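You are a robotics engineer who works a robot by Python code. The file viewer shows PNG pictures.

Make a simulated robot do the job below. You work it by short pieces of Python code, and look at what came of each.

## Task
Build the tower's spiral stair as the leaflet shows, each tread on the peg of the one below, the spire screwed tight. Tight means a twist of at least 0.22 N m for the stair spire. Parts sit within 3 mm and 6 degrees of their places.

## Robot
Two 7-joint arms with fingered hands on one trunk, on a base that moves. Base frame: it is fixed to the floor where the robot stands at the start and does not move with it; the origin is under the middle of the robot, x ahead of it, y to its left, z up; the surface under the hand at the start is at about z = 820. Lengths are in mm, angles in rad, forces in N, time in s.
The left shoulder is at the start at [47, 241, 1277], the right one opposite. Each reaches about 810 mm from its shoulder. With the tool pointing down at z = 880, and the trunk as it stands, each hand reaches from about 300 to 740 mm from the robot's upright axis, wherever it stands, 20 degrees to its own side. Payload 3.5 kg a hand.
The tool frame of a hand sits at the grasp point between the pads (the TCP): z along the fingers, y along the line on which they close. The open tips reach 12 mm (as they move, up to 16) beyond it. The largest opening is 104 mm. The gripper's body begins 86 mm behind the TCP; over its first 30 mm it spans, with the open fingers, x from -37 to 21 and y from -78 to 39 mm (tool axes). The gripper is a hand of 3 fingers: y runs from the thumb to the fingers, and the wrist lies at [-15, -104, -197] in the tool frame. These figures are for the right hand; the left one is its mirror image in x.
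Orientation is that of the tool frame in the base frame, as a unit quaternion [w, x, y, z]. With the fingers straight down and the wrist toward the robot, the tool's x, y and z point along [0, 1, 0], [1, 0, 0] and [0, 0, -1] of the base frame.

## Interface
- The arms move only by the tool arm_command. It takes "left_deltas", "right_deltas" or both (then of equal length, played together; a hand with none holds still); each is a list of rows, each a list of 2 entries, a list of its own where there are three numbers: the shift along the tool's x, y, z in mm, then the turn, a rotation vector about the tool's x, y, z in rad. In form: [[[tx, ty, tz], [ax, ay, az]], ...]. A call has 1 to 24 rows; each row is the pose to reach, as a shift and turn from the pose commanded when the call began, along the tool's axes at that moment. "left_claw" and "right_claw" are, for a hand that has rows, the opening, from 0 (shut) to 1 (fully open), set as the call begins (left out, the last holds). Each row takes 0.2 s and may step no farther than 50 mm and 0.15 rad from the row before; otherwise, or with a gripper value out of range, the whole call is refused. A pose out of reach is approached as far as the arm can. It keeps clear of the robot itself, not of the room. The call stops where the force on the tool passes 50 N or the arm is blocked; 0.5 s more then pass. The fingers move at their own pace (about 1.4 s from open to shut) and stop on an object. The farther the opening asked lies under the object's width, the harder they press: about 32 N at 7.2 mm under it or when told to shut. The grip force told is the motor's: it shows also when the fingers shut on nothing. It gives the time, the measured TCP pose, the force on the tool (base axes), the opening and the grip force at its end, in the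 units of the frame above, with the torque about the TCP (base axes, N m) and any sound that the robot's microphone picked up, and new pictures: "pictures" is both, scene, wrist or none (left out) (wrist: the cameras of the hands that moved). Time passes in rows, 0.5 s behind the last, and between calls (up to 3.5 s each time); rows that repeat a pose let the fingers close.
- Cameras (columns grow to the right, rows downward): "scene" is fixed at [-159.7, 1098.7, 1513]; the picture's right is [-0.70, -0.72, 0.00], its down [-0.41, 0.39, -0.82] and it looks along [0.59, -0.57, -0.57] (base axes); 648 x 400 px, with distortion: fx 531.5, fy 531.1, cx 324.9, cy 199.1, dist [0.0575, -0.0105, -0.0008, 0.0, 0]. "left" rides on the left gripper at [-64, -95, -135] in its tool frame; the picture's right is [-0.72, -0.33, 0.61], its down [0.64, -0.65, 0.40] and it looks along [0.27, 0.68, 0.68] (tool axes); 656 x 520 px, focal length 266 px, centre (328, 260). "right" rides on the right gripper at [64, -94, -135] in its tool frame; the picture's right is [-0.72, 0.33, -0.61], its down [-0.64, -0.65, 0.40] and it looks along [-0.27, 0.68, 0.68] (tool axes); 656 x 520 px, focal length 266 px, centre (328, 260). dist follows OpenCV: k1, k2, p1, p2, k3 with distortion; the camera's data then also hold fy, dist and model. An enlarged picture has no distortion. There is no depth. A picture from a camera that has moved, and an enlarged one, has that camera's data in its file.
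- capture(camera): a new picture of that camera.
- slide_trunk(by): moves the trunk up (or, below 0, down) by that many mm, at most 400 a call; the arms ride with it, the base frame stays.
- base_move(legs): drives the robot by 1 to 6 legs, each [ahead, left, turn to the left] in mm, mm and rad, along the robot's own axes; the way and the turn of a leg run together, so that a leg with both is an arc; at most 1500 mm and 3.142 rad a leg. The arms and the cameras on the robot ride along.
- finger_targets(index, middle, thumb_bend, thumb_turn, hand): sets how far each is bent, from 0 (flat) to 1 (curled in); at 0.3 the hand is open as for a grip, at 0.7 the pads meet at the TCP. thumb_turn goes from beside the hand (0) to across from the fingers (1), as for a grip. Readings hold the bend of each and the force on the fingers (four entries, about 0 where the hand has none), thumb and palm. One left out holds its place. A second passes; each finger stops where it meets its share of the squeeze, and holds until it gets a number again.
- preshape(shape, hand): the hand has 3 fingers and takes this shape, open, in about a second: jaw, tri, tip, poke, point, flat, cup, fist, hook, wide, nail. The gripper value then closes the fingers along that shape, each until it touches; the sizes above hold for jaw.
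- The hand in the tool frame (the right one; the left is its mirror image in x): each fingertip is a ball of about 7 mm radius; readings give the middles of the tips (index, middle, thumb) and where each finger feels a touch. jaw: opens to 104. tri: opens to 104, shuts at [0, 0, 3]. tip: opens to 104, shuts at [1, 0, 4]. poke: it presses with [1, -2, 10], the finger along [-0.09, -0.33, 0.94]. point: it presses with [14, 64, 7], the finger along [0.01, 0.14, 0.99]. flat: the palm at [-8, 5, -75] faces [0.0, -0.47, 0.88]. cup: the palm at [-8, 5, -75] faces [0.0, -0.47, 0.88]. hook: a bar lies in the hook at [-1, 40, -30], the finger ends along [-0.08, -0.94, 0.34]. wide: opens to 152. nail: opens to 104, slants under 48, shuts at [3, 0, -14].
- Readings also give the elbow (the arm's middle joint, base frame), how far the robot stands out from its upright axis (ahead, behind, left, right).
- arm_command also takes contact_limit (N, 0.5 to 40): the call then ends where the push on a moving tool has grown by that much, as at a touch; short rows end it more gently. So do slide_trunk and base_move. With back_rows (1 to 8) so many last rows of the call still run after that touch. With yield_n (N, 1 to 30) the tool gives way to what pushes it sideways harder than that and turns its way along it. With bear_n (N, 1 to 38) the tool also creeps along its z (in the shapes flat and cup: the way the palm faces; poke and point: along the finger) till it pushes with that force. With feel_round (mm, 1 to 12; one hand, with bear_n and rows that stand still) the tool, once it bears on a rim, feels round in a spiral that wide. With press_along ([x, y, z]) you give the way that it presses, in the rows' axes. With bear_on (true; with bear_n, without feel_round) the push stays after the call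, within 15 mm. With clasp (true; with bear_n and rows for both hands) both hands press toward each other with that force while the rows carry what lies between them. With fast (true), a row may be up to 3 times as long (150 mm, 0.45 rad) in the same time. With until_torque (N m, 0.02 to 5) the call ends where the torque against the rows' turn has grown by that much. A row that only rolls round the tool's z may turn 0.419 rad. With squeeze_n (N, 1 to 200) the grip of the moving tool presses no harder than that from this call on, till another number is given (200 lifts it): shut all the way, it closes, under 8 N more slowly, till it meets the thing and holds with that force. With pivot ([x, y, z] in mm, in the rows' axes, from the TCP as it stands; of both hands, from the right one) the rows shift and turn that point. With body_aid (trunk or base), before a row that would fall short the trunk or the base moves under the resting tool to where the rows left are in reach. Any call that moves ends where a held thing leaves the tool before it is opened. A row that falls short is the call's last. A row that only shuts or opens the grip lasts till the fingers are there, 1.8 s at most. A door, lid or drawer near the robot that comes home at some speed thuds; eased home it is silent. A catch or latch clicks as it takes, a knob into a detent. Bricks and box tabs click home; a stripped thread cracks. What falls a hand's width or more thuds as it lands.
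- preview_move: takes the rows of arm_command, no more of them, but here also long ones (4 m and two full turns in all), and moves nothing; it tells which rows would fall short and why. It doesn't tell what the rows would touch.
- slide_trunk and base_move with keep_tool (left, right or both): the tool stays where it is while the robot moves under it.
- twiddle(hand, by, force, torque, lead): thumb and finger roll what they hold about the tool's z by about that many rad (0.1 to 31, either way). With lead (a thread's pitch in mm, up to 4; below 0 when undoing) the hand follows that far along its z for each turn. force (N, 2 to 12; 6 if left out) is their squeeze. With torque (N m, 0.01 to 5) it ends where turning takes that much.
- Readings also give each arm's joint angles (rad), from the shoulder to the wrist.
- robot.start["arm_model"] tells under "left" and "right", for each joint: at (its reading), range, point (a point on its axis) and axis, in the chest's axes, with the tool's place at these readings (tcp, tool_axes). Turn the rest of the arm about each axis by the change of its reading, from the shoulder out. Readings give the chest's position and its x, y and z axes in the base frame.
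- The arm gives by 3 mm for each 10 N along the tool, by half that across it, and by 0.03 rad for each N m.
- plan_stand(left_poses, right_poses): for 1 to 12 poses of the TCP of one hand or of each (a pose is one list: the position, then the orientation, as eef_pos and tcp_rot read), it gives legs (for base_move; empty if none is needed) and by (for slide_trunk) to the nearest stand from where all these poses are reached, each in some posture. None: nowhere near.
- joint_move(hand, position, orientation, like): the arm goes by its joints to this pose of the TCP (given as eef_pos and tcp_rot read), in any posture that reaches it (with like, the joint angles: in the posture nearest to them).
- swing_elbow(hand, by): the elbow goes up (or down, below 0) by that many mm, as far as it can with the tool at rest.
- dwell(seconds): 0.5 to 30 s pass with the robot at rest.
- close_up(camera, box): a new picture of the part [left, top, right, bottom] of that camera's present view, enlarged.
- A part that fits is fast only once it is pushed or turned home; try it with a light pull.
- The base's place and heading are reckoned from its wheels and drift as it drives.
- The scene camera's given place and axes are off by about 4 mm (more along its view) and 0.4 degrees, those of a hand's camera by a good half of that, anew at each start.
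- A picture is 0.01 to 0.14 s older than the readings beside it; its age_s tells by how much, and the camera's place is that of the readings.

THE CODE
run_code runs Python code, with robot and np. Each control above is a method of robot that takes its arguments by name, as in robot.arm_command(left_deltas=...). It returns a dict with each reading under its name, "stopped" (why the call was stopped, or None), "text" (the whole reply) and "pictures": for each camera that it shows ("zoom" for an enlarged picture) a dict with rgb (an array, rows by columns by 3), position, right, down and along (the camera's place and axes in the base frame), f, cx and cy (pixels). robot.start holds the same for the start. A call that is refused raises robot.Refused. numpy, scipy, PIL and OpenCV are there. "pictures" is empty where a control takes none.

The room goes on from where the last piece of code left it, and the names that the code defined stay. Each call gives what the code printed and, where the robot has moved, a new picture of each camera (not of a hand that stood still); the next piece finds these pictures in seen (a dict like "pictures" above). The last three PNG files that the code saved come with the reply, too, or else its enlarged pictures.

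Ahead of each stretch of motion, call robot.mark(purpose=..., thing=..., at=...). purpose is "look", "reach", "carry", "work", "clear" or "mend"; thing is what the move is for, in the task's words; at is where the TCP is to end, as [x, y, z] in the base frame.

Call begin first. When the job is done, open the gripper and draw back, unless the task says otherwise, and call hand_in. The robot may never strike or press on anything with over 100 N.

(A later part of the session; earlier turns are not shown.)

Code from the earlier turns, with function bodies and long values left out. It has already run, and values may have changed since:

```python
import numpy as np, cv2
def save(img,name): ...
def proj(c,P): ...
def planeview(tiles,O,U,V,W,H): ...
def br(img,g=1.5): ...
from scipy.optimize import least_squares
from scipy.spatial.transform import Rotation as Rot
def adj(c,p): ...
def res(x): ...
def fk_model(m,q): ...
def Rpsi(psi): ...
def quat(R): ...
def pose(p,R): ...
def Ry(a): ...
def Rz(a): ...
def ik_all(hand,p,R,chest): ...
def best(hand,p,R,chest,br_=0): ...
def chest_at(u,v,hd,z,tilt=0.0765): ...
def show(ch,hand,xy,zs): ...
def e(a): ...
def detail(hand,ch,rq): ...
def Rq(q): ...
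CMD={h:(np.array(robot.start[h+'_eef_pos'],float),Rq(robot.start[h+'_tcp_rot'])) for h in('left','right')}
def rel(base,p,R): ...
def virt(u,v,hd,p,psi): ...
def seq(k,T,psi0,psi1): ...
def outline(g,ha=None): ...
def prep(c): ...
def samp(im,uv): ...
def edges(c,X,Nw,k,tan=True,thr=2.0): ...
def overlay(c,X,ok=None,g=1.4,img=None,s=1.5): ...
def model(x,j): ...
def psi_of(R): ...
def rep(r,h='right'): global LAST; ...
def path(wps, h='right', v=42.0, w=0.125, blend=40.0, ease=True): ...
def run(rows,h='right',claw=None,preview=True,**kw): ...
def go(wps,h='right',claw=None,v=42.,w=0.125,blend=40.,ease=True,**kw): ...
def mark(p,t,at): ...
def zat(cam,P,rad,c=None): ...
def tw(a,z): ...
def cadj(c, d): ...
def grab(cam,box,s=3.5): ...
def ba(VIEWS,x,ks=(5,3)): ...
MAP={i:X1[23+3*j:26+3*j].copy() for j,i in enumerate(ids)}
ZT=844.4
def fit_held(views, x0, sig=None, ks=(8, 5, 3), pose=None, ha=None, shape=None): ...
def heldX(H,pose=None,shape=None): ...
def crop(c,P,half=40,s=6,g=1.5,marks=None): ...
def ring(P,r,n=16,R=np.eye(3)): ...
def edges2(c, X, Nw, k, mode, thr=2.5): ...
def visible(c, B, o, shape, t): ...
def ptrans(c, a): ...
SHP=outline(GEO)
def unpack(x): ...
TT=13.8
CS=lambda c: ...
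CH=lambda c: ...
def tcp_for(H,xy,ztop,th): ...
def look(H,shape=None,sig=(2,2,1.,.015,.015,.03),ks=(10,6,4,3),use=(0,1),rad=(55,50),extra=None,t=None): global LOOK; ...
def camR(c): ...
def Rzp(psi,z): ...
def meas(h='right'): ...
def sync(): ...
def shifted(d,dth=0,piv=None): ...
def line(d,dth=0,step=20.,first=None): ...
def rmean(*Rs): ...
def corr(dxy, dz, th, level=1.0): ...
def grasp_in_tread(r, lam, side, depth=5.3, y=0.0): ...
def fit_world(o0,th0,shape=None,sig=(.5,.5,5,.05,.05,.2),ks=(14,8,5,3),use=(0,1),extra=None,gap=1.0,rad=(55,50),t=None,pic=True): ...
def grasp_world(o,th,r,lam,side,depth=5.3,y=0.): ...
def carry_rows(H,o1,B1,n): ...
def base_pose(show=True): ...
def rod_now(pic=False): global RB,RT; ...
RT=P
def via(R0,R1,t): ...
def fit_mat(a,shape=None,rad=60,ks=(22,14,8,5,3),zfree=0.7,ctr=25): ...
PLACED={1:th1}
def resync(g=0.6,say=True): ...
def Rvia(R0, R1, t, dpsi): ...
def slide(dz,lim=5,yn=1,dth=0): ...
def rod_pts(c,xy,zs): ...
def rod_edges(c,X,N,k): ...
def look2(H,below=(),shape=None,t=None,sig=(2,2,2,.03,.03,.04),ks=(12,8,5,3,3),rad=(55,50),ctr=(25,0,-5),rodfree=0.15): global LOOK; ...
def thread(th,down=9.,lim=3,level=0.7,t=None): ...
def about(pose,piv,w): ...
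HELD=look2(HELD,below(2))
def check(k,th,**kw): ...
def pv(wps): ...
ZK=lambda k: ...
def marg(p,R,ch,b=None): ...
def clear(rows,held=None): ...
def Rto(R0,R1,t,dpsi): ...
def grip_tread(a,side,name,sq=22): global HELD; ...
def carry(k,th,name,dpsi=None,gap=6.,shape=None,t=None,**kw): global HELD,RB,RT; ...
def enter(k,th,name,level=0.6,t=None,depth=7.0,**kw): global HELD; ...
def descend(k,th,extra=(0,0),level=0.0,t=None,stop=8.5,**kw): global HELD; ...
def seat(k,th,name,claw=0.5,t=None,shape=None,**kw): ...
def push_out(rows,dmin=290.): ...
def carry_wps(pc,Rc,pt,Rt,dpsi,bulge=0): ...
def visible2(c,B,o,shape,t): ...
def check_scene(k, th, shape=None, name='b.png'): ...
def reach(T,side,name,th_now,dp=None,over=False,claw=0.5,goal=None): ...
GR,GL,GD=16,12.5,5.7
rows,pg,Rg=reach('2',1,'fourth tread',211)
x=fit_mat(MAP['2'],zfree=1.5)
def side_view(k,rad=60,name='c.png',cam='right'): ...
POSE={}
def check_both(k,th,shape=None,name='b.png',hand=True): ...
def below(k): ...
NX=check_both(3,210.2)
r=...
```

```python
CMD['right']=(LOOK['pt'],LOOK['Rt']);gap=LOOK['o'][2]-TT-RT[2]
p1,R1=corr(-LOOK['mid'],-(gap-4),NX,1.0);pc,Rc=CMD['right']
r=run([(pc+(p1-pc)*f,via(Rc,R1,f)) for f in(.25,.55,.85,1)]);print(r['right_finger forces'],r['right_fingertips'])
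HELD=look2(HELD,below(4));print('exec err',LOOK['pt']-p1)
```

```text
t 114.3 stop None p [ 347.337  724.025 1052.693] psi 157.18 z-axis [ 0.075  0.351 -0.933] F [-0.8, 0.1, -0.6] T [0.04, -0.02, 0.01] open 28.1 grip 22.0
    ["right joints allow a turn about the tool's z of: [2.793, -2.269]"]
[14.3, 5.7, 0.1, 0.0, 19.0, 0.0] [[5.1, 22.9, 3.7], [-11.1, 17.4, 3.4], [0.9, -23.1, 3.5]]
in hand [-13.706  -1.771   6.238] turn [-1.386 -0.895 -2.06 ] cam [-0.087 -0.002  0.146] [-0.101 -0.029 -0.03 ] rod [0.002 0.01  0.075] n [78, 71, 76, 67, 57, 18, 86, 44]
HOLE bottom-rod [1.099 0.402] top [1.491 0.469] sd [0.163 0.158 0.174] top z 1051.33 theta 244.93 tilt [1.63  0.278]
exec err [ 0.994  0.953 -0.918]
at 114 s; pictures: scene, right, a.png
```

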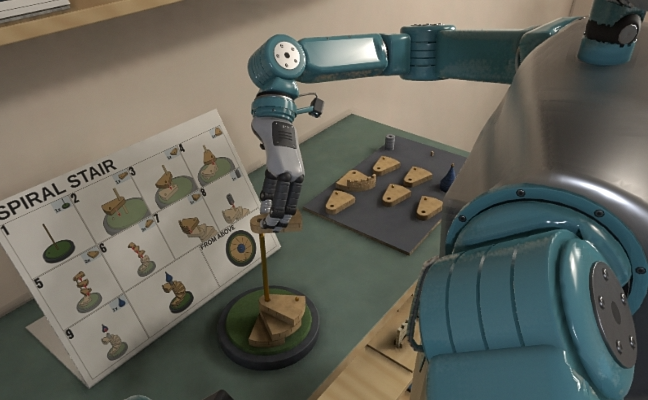

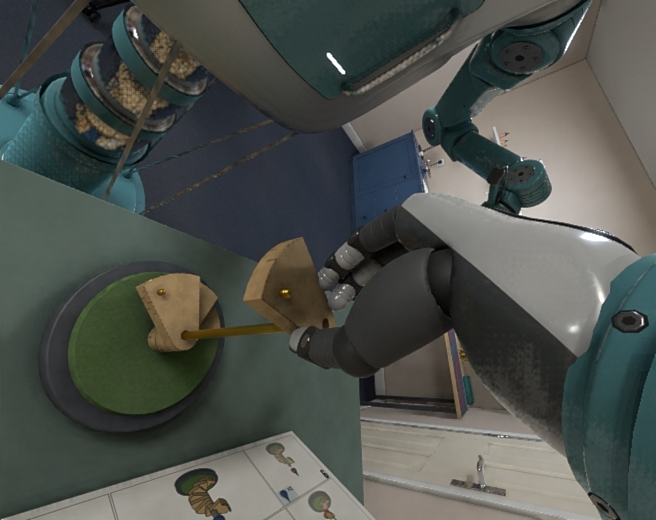

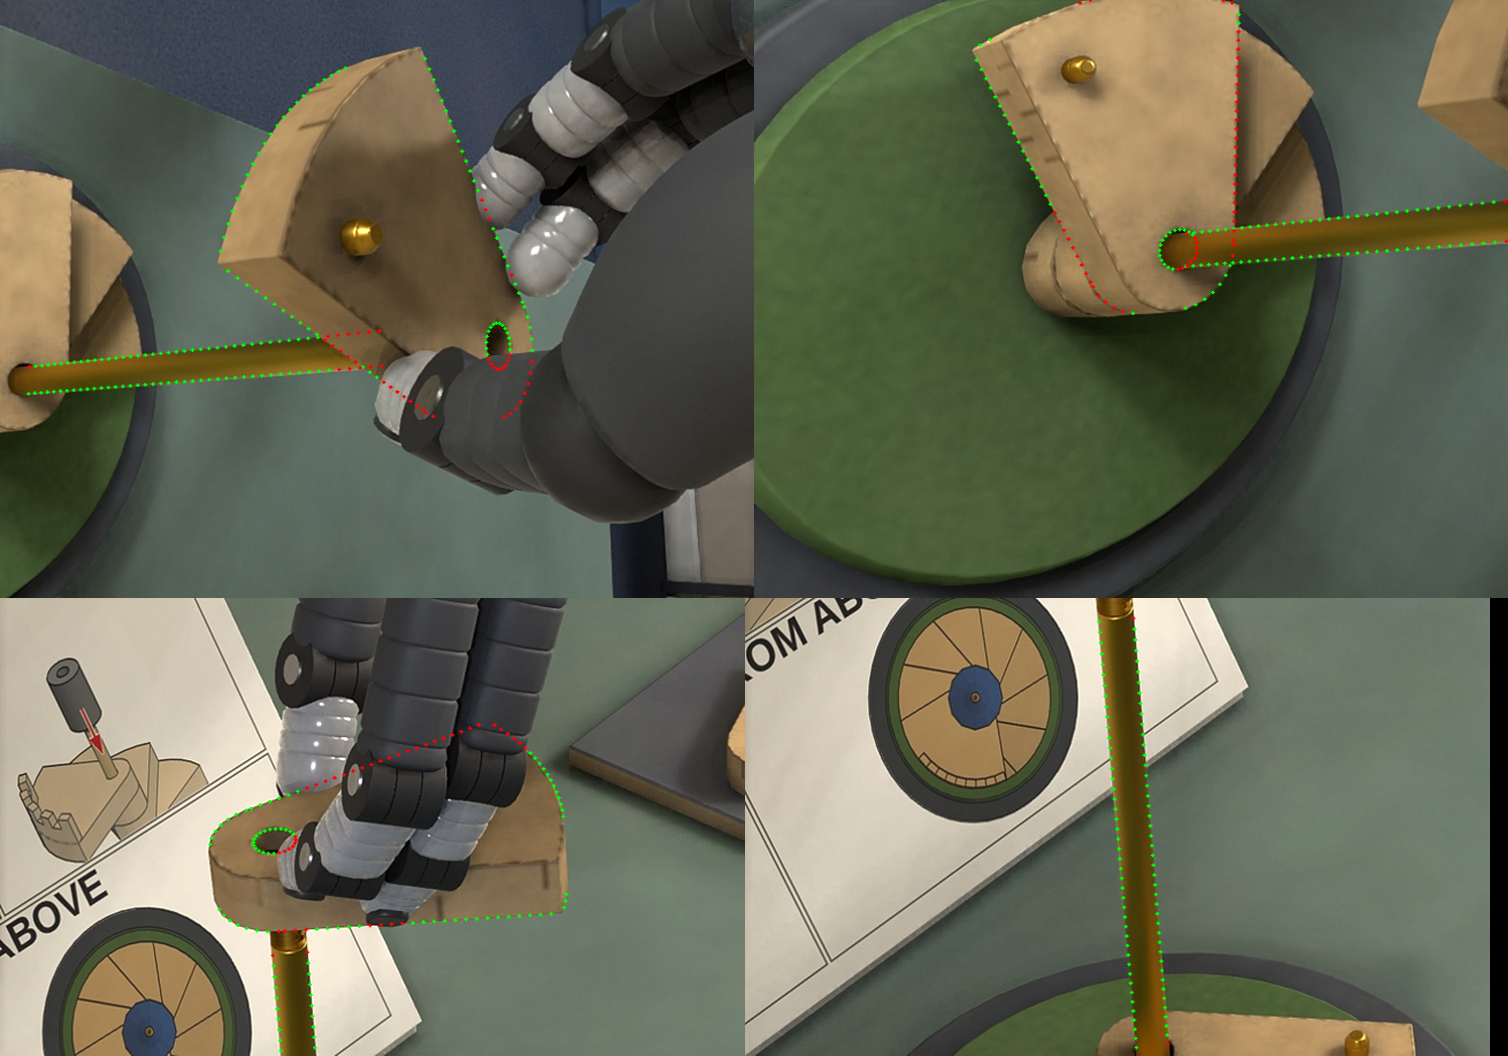

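```python
r=robot.dwell(seconds=0.5);rep(r);print(r['right_finger forces'],r['right_fingertips'],r['right_bend'])
HELD=look2(HELD,below(4))
```

```text
t 114.8 stop None p [ 347.368  723.923 1052.433] psi 157.14 z-axis [ 0.075  0.349 -0.934] F [-0.6, 0.3, 0.1] T [0.01, -0.02, -0.02] open 27.5 grip 21.8
[14.7, 5.4, 0.0, 0.0, 18.9, 0.0] [[5.4, 22.7, 4.6], [-11.1, 17.4, 3.4], [0.9, -23.1, 3.5]] [0.58, 0.63, 0.57, 1.0]
in hand [-13.749  -1.618   6.395] turn [ 0.456 -0.011  0.566] cam [-0.034 -0.12   0.179] [-0.116 -0.029 -0.043] rod [0.013 0.01  0.074] n [77, 70, 75, 67, 57, 20, 86, 44]
HOLE bottom-rod [1.036 0.399] top [1.331 0.53 ] sd [0.169 0.161 0.178] top z 1050.99 theta 245.46 tilt [1.224 0.545]
at 115 s; pictures: scene, a.png
```

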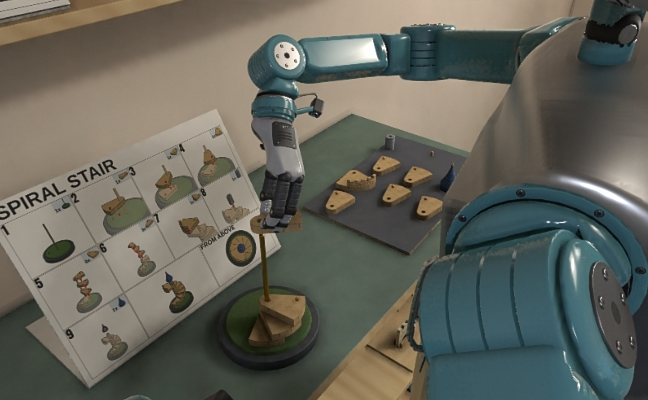

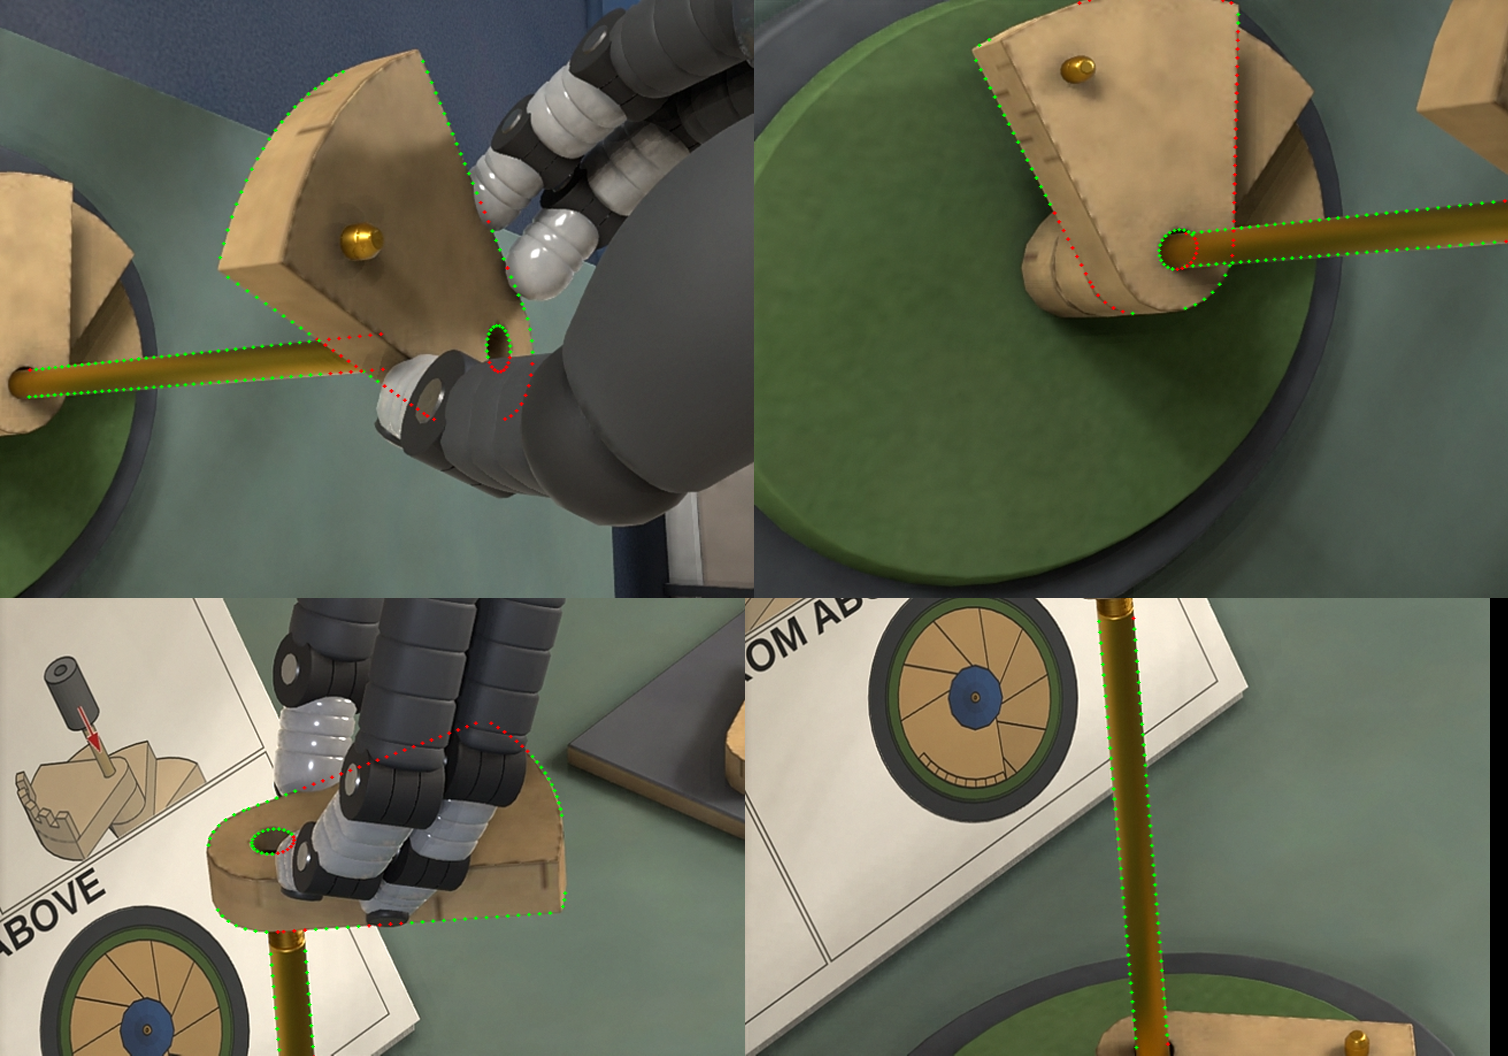

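```python
r=enter(4,NX,'fourth tread',level=0.9,depth=7.5)
```

```text
t 116.4 stop None p [ 346.225  722.975 1042.377] psi 158.77 z-axis [ 0.085  0.363 -0.928] F [0.3, -0.9, -0.8] T [0.0, -0.01, 0.01] open 27.1 grip 21.8
    ["right joints allow a turn about the tool's z of: [2.793, -2.269]"]
in hand [-13.565  -1.039   6.719] turn [ 0.883 -0.965  1.512] cam [-0.286  0.259  0.386] [-0.129  0.043  0.086] rod [-0.014  0.015  0.072] n [79, 68, 68, 67, 56, 21, 82, 47]
HOLE bottom-rod [-0.337 -0.029] top [-0.421  0.232] sd [0.169 0.162 0.18 ] top z 1040.64 theta 248.43 tilt [-0.351  1.085]
exec err [ 0.112  0.052 -0.325]
at 116 s; pictures: scene, right, a.png
```

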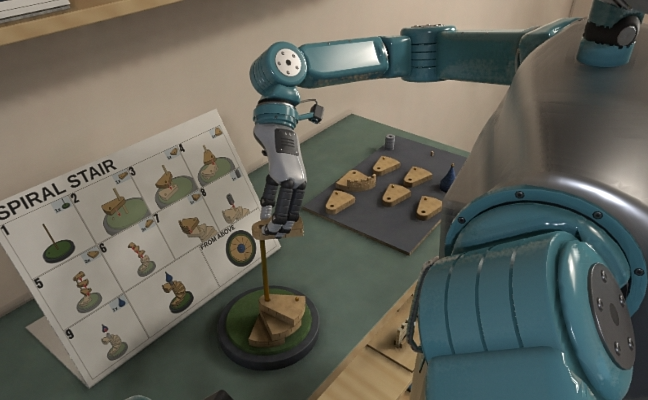

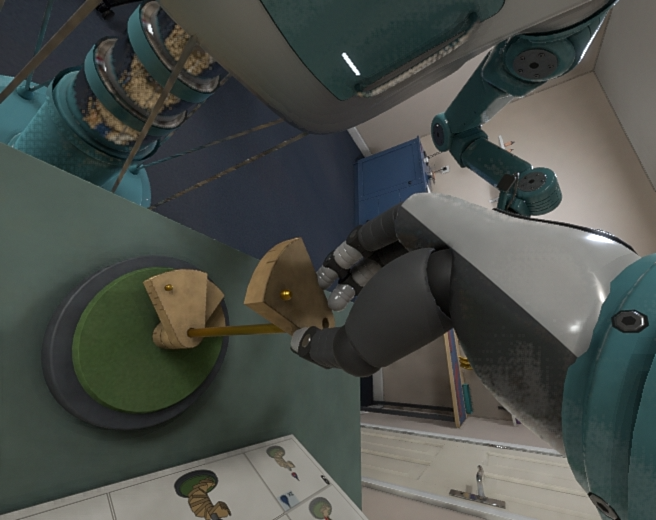

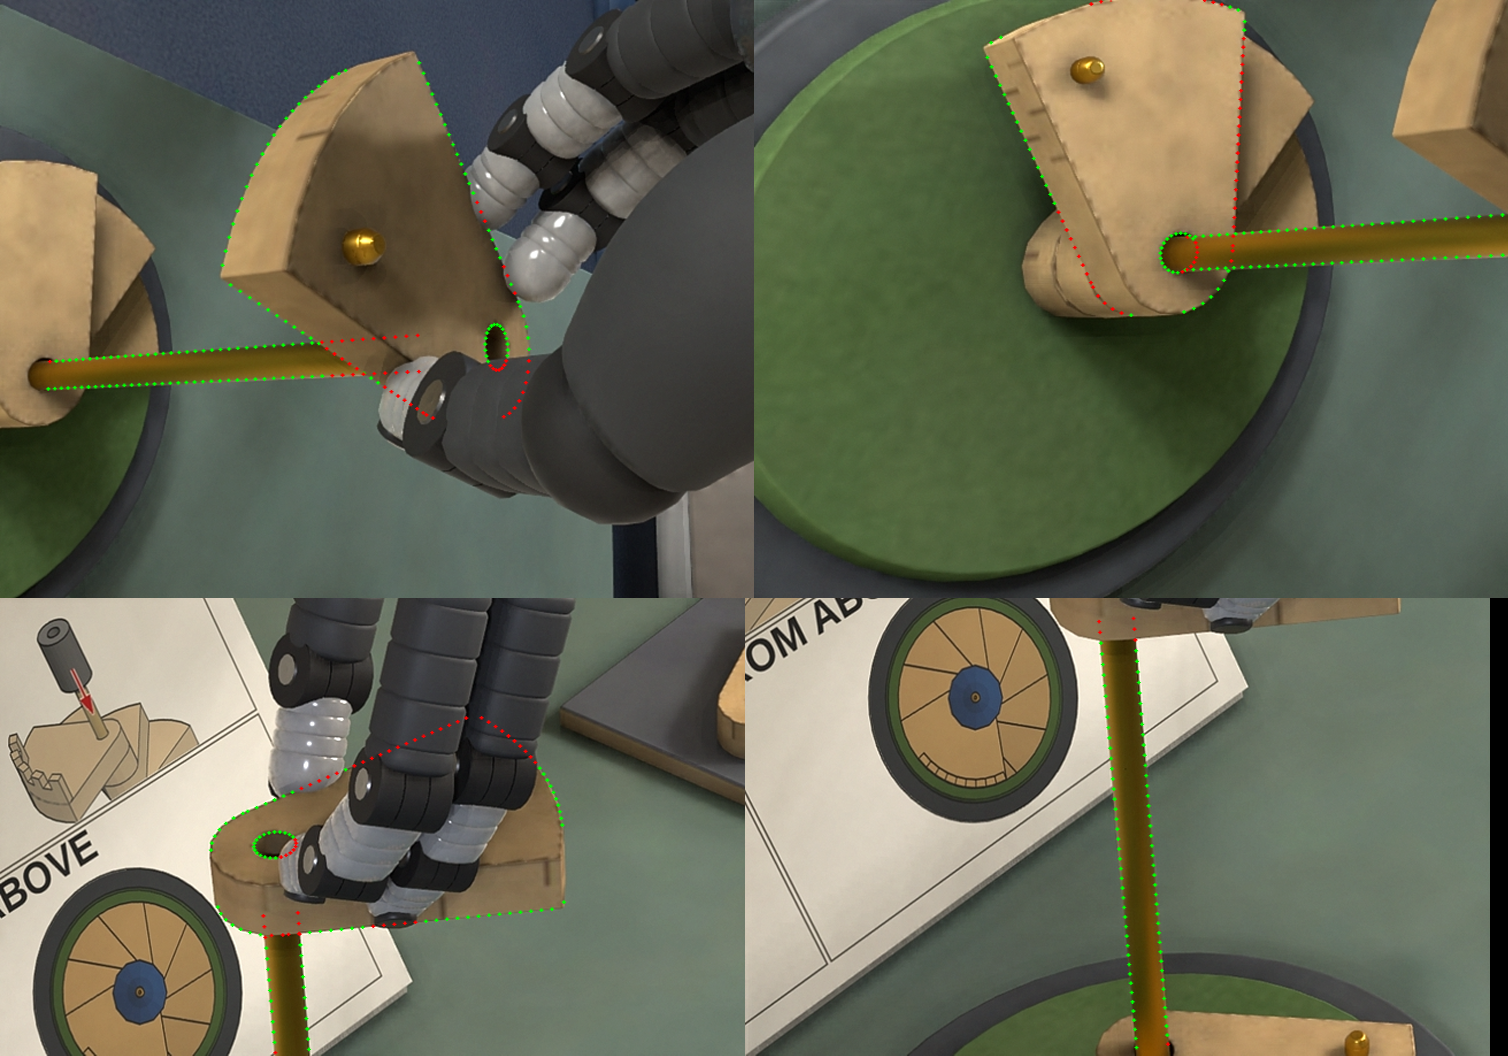

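```python
def descend(k,th,extra=(0,0),level=0.0,t=None,stop=8.5,quick=False,**kw):
    global HELD
    t=t or TT;CMD['right']=(LOOK['pt'],LOOK['Rt']);p1,R1=corr(-(LOOK['err']*0.7+LOOK['mid']*0.3)+np.array(extra),0,th,level)
    h=LOOK['o'][2]-t-1024.5;D=LOOK['o'][2]-ZK(k)-stop;r=None
    if h>-1.2:
        r=run([(p1-[0,0,z],R1) for z in(max(0.2,h-1.5),max(0.4,h-0.3),h+0.9,h+2.2,h+4)],contact_limit=3.5);z0=h+4
    else: z0=0
    if (r is None or not r['stopped']) and D>z0+0.5:
        if quick:
            n=int(np.ceil((D-z0-12)/14));zs=np.r_[z0+7,np.linspace(z0+7,D-5,n+1)[1:],D];r=run([(p1-[0,0,z],R1) for z in zs])
        else:
            n=int(np.ceil((D-z0)/15));r=run([(p1-[0,0,z],R1) for z in np.linspace(z0,D,n+1)[1:]],contact_limit=7)
    print(r['right_finger forces']);HELD=look2(HELD,below(k),t=t,**kw);print('exec err',LOOK['pt']-p1+[0,0,D]);return r
r=descend(4,NX,extra=(0.1,-0.1),stop=9.5,quick=True)
```

```text
t 118.0 stop stopped in row 5 (right hand): the force on the tool changed by as much as was asked; the commanded pose now lies on the row's line, as far along as the tool got p [ 345.685  724.235 1039.918] psi 157.40 z-axis [ 0.093  0.361 -0.928] F [-0.2, -0.1, 0.7] T [0.02, -0.02, -0.03] open 27.1 grip 22.2
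    ["right joints allow a turn about the tool's z of: [2.793, -2.443]", "stopped in row 5 (right hand): the force on the tool changed by as much as was asked; the commanded pose now lies on the row's line, as far along as the tool got"]
[14.2, 6.4, 0.1, 0.1, 19.0, 0.0]
in hand [-13.573  -1.044   6.501] turn [0.311 0.275 0.104] cam [-0.551 -0.091 -0.45 ] [-0.185  0.013  0.046] rod [-0.008  0.011  0.066] n [80, 69, 67, 65, 56, 24, 81, 49]
HOLE bottom-rod [-0.179  0.13 ] top [-0.361  0.362] sd [0.163 0.154 0.172] top z 1038.57 theta 247.15 tilt [-0.755  0.96 ]
exec err [ -0.337   0.293 125.073]
at 118 s; pictures: scene, a.png
```

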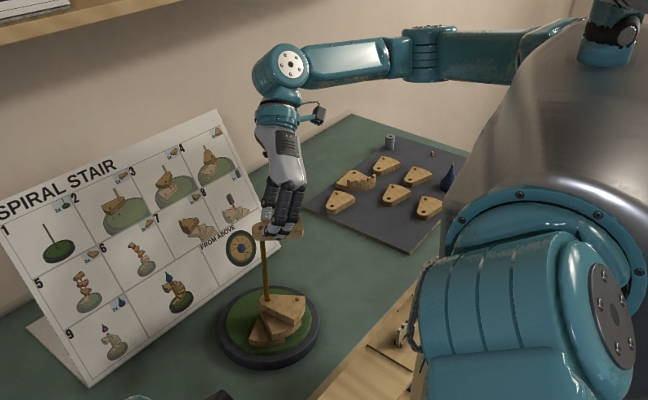

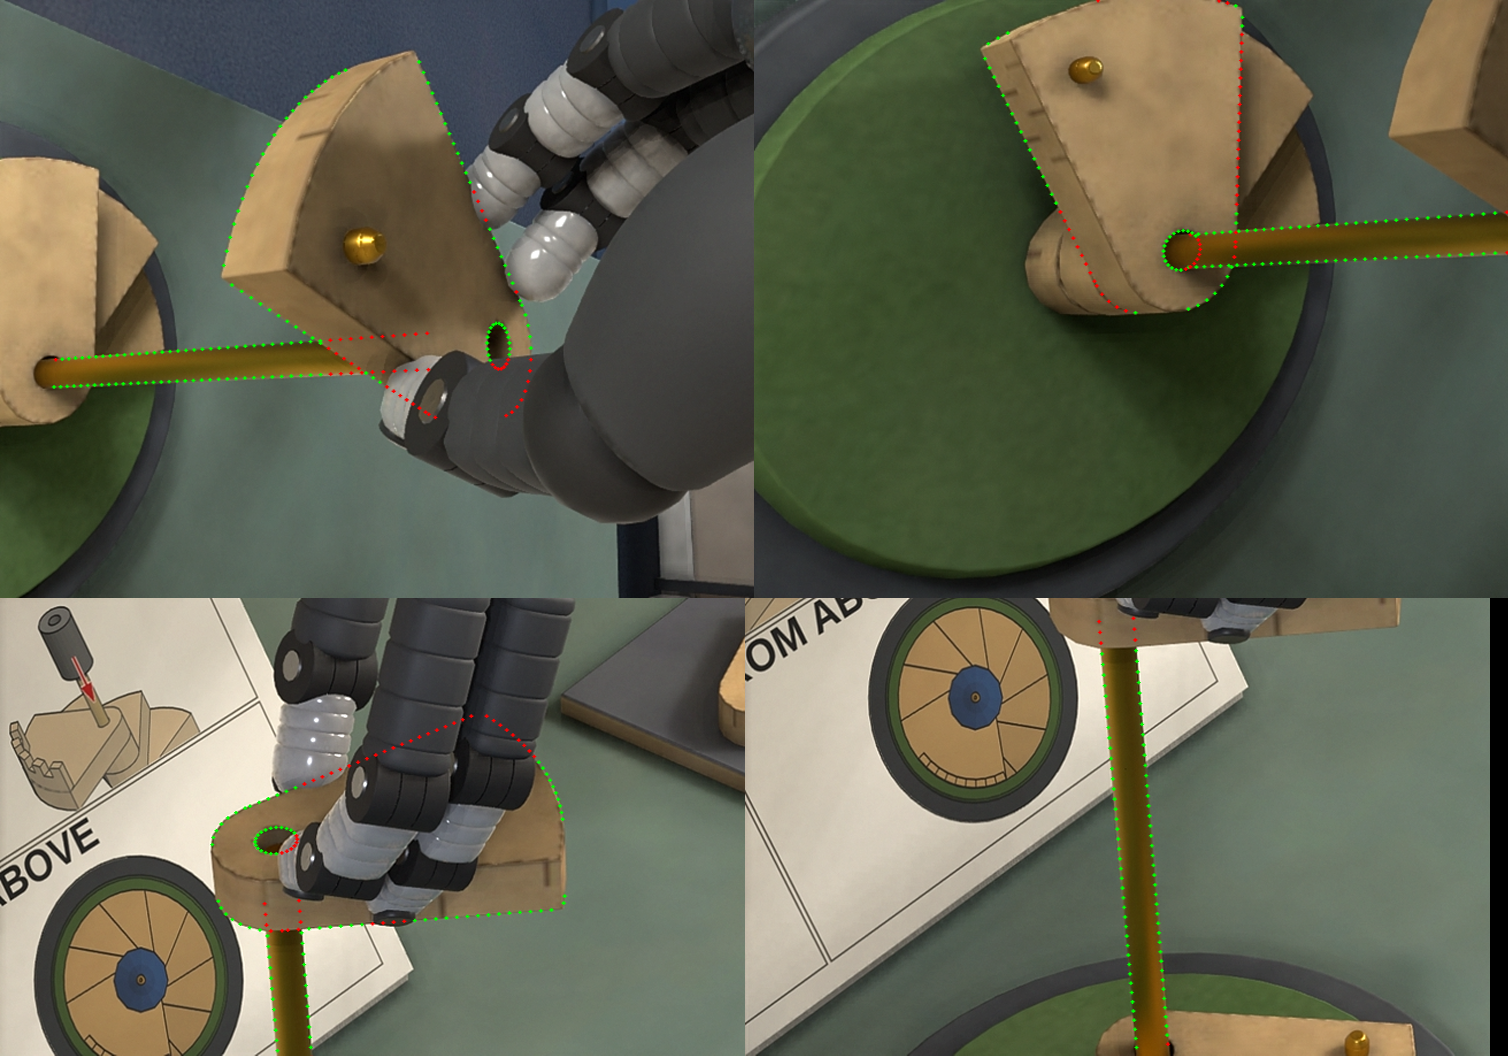

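```python
r=descend(4,NX,extra=(0.2,-0.25),stop=9.5,quick=True)
```

```text
t 119.4 stop None p [ 346.416  724.638 1035.657] psi 156.98 z-axis [ 0.095  0.361 -0.928] F [0.1, -0.5, 0.3] T [0.02, 0.0, -0.03] open 27.1 grip 21.8
    ["right joints allow a turn about the tool's z of: [2.793, -2.443]"]
t 121.7 stop None p [345.78  724.375 915.334] psi 156.99 z-axis [ 0.096  0.361 -0.928] F [-0.5, -0.3, -0.7] T [0.04, 0.02, 0.02] open 27.0 grip 22.0
    ["right joints allow a turn about the tool's z of: [0.873, -3.316]"]
[14.0, 5.9, 0.1, 0.0, 17.9, 0.0]
in hand [-13.575  -0.962   7.038] turn [-0.83  -1.461 -0.573] cam [-0.301 -0.001 -0.811] [-0.079 -0.051 -0.001] rod [0.007 0.077 0.041] n [45, 36, 1, 0, 3, 48, 72, 23]
HOLE bottom-rod [-0.448 -0.135] top [-0.305  0.341] sd [0.152 0.143 0.171] top z 913.75 theta 246.27 tilt [0.596 1.975]
exec err [-0.323  0.238  0.958]
at 122 s; pictures: scene, right, a.png
```

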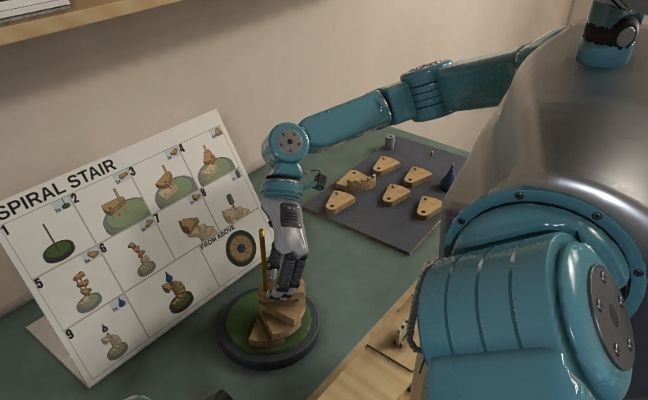

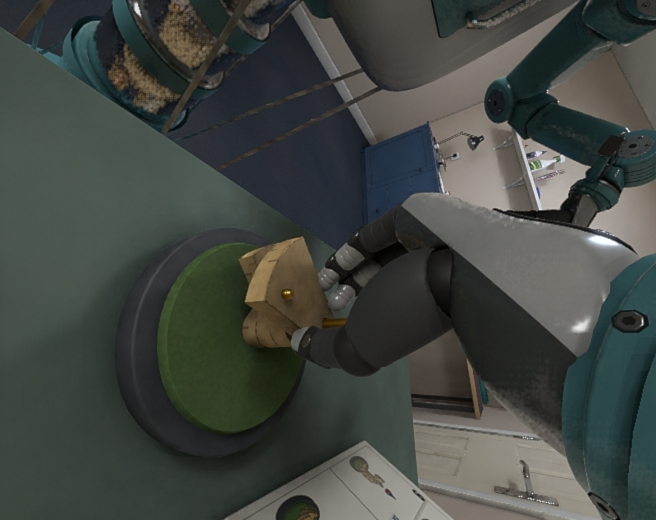

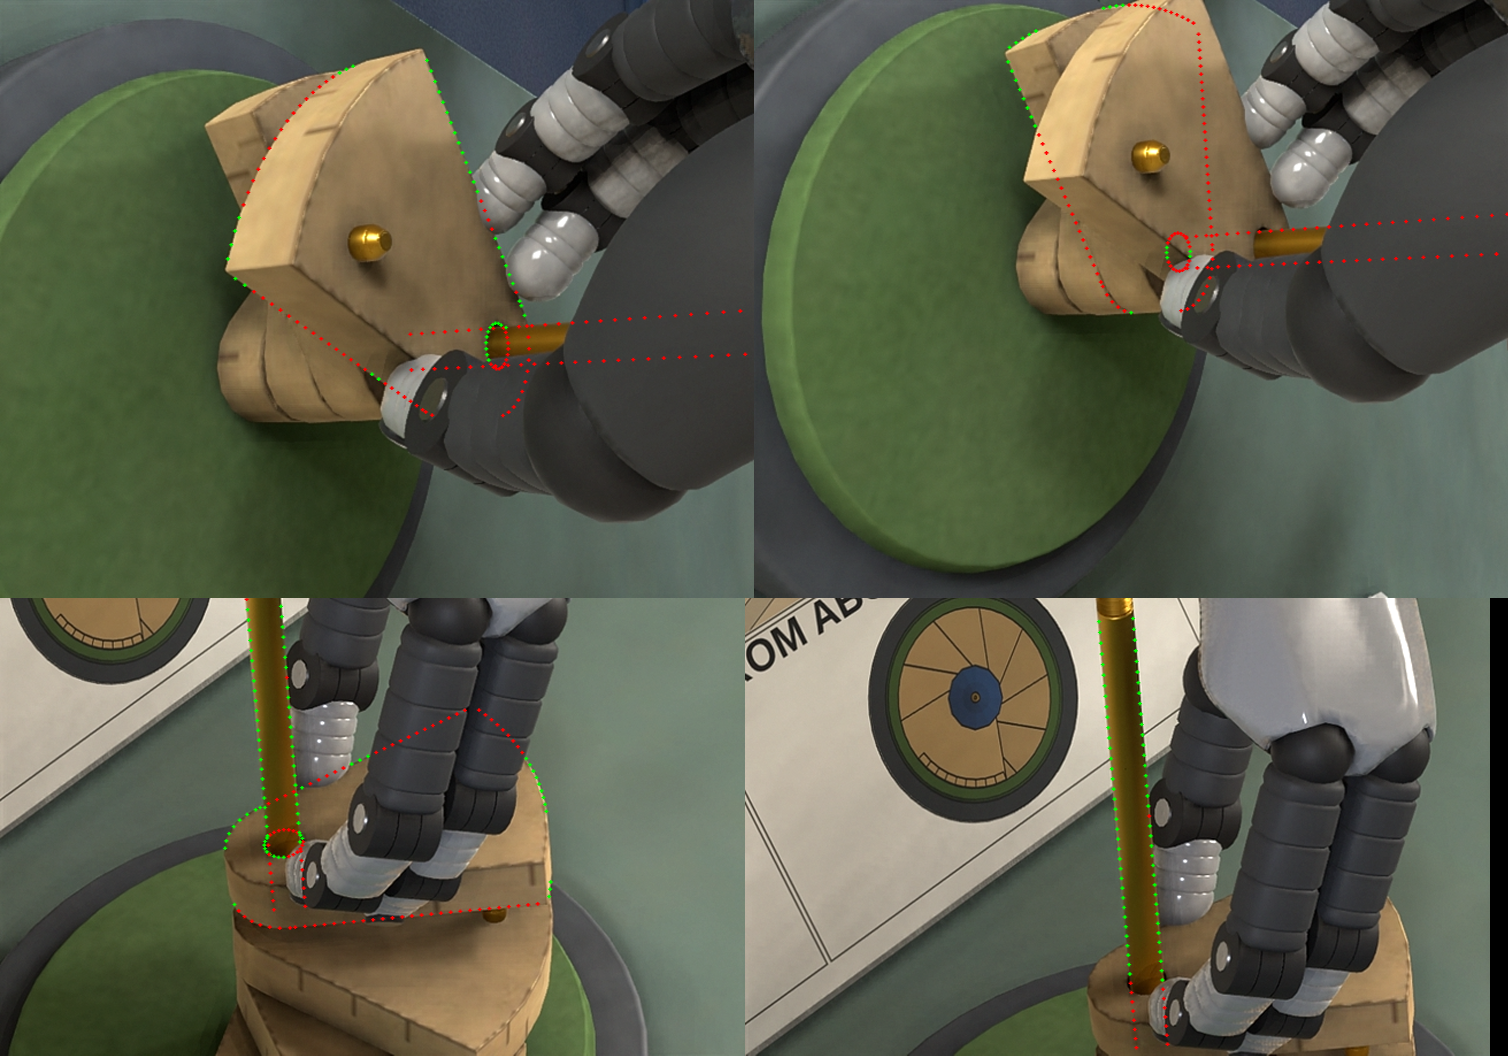

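```python
def seat(k,th,name,claw=0.5,t=None,match=0.5,release=True):
    t=t or TT;CMD['right']=(LOOK['pt'],LOOK['Rt']);pc,Rc=CMD['right'];ol,Bl=below(k)[0]
    n=Bl[:,2]*match+np.array([0,0,1-match]);n/=np.linalg.norm(n);Bn=Rot.from_rotvec(np.cross([0,0,1.],n)).as_matrix()@Rz(np.radians(th))
    hm=LOOK['o']-LOOK['B']@[0,0,t/2];Q_=Bn@LOOK['B'].T;hm2=hm-np.r_[0.5*LOOK['mid'],0];p1,R1=Q_@(pc-hm)+hm2,Q_@Rc
    gaps=[(hm2+Bn@[a,b,-t/2]-ol)@Bl[:,2] for a,b in((-13,0),(0,13),(0,-13),(55,-27),(60,-10))];D=min(gaps)-1.0
    g0=(hm2+Bn@[45.6,-14.8,-t/2]-ol)@Bl[:,2];print('gaps',np.round(gaps,1),'socket %.1f'%g0)
    z0=min(0.8,g0-6.3)
    r=run([(p1-[0,0,z],R1) for z in np.r_[z0,np.linspace(z0,D,5)[1:]]],contact_limit=4)
    if r is None or r['stopped']: return None
    if release: mark('clear',name,p1-[0,0,D]);r=run([CMD['right']],claw=claw)
    return r
r=seat(4,NX,'fourth tread')
NX4=check_both(4,NX)
```

```text
gaps [ 9.4  9.6  9.6 10.8 10.9] socket 10.6
t 123.0 stop None p [346.172 721.97  904.928] psi 157.90 z-axis [ 0.109  0.41  -0.905] F [-0.7, -1.0, -0.7] T [0.02, 0.02, -0.02] open 27.3 grip 21.4
    ["right joints allow a turn about the tool's z of: [0.873, -3.316]"]
t 124.4 stop None p [346.053 721.934 905.081] psi 157.91 z-axis [ 0.108  0.41  -0.906] F [1.3, 0.7, -0.6] T [0.0, 0.01, 0.01] open 50.7 grip 0.1
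    ["right joints allow a turn about the tool's z of: [0.873, -3.316]"]
tread 4 theta 245.37 step 35.05 hole above seat 1.04 socket 1.01 tilt [ 0.069 -0.103] n [56, 50] next 281.44
at 124 s; pictures: scene, right, b.png
```

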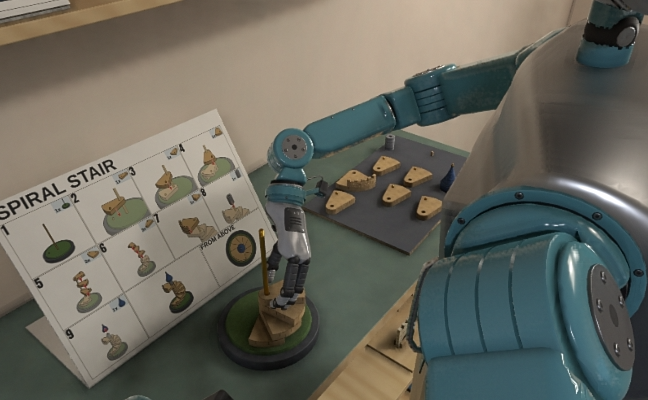

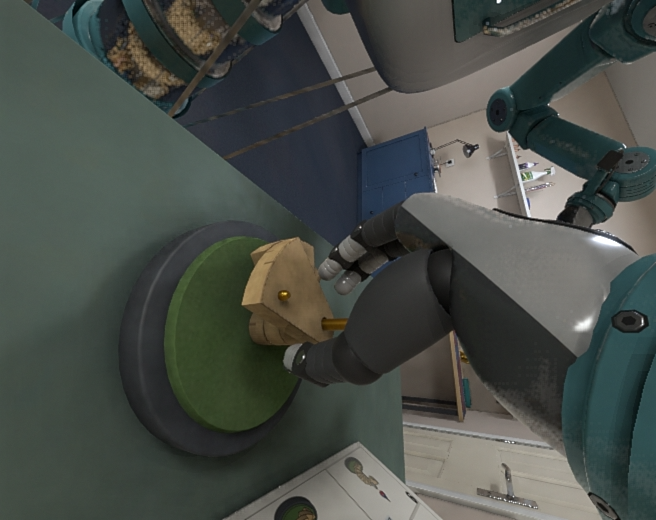

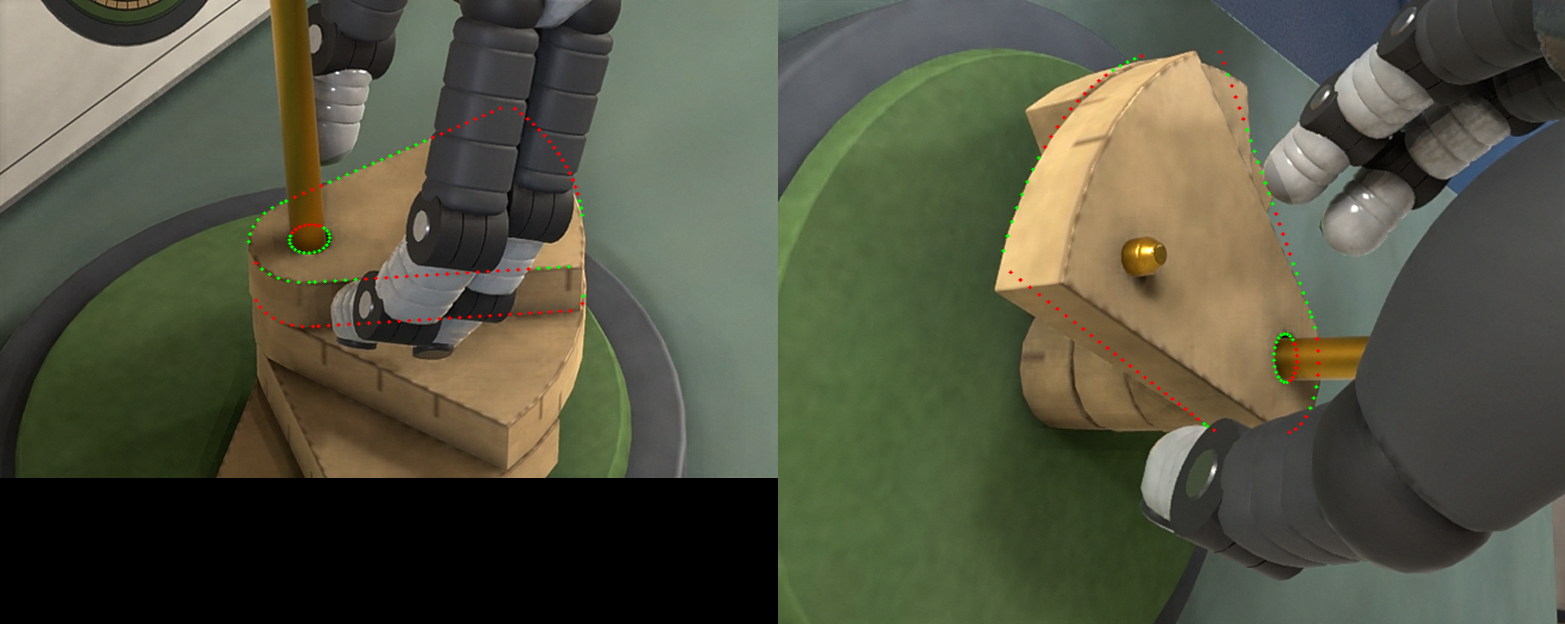

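```python
PLACED[4]=246.3
GR,GL,GD=16.5,12,5.6
def reach(T,side,name,th_now,dp=None,over=False,goal=None,h=20,outd=30):
    resync(0.35);pc,Rc=CMD['right'];out=np.r_[e(th_now),0]
    pg,Rg=goal or grasp_world(np.r_[MAP[T][:2]+[-0.5,-0.8],ZT],MAP[T][2],GR,GL,side,GD,1)
    if dp is None: dp=(psi_of(Rg)-psi_of(Rc)+180)%360-180
    u=(pg-pc)[:2];u=np.r_[u/np.linalg.norm(u),0];a=pc+outd*out+[0,0,48]
    if over: wps=[(pc+4*out+[0,0,22],Rc),(np.r_[(pc+12*out)[:2],RT[2]+32],Rc),(np.r_[(pc+110*u)[:2],RT[2]+34],Rvia(Rc,Rg,.15,dp))]
    else: wps=[(pc+5*out+[0,0,22],Rc),(a,Rc),(a+100*u,Rvia(Rc,Rg,.15,dp))]
    wps+=[(pg-15*u+[0,0,62],Rvia(Rc,Rg,.95,dp)),(pg+[0,0,h],Rg)]
    for v,w in((42,.125),(49,.145)):
        rows=[(pc+[0,0,6]+out,Rc)]+path(wps,v=v,w=w,blend=18)
        if len(rows)<=24: break
    print(len(rows),'turn %.0f'%dp);clear(rows)
    return rows,pg,Rg
def grip_tread(a,side,name,sq=22):
    global HELD
    resync(0.7);pg,Rg=grasp_world(np.r_[a[:2],ZT],a[2],GR,GL,side,GD,1.0)
    mark('reach',name,pg)
    r=run([(pg+[0,0,h],Rg) for h in(13,8,4,2,0.5,-1,-2.2,-3.4)],contact_limit=3)
    if r is None: return None
    print('down at',meas()[0]-pg,r['right_finger forces'])
    if meas()[0][2]-pg[2]>4: return None
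    if r['stopped']: CMD['right']=(np.r_[pg[:2],(meas()[0][2]+r['right_eef_pos'][2])/2],Rg)
    r=run([CMD['right']]*4,claw=0,squeeze_n=sq);print(r['right_finger forces'],r['right_fingertips'])
    pc=CMD['right'][0];H=(Rg.T@(np.r_[a[:2],ZT]-pc),Rg.T@Rz(np.radians(a[2])))
    HELD=look(H,sig=(3,3,1.,.02,.02,.06),ks=(16,10,6,4,3),use=(0,));return r
rows,pg,Rg=reach('4',1,'fifth tread',246)
mark('reach','fifth tread',pg);r=run(rows,claw=0.5);print(r['right_joint angles'])
x=fit_mat(MAP['4'],zfree=1.0);NX=check_both(4,246.3);side_view(4,70)
```

```text
cmd err [-0.388 -0.227 -0.466] [-0.036  0.027  0.182]
15 turn 36
rod [ 23  24  27  42  71 107 145 184 224 265 306 341 371 394 403] leaflet 128 spire 86
low [895 902 918 939 941 938 931 924 918 911 904 898 888 862 849]
t 127.9 stop None p [365.794 286.731 860.816] psi -166.15 z-axis [-0.055  0.201 -0.978] F [0.2, 0.1, 0.2] T [0.0, 0.02, -0.02] open 50.9 grip 0.0
    ["right joints allow a turn about the tool's z of: [1.92, 0.0]"]
[0.991, 1.243, -1.459, 1.445, 1.773, -1.623, -2.978]
mat fit [363.913 303.336 -75.967 842.596] diff [-1.25  -0.852  0.032 -1.804] n 91 med 0.24
tread 4 theta 248.47 step 38.15 hole above seat 0.86 socket -1.78 tilt [-1.331 -2.988] n [101] next 284.26
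at 128 s; pictures: scene, right, a.png, b.png, c.png
```

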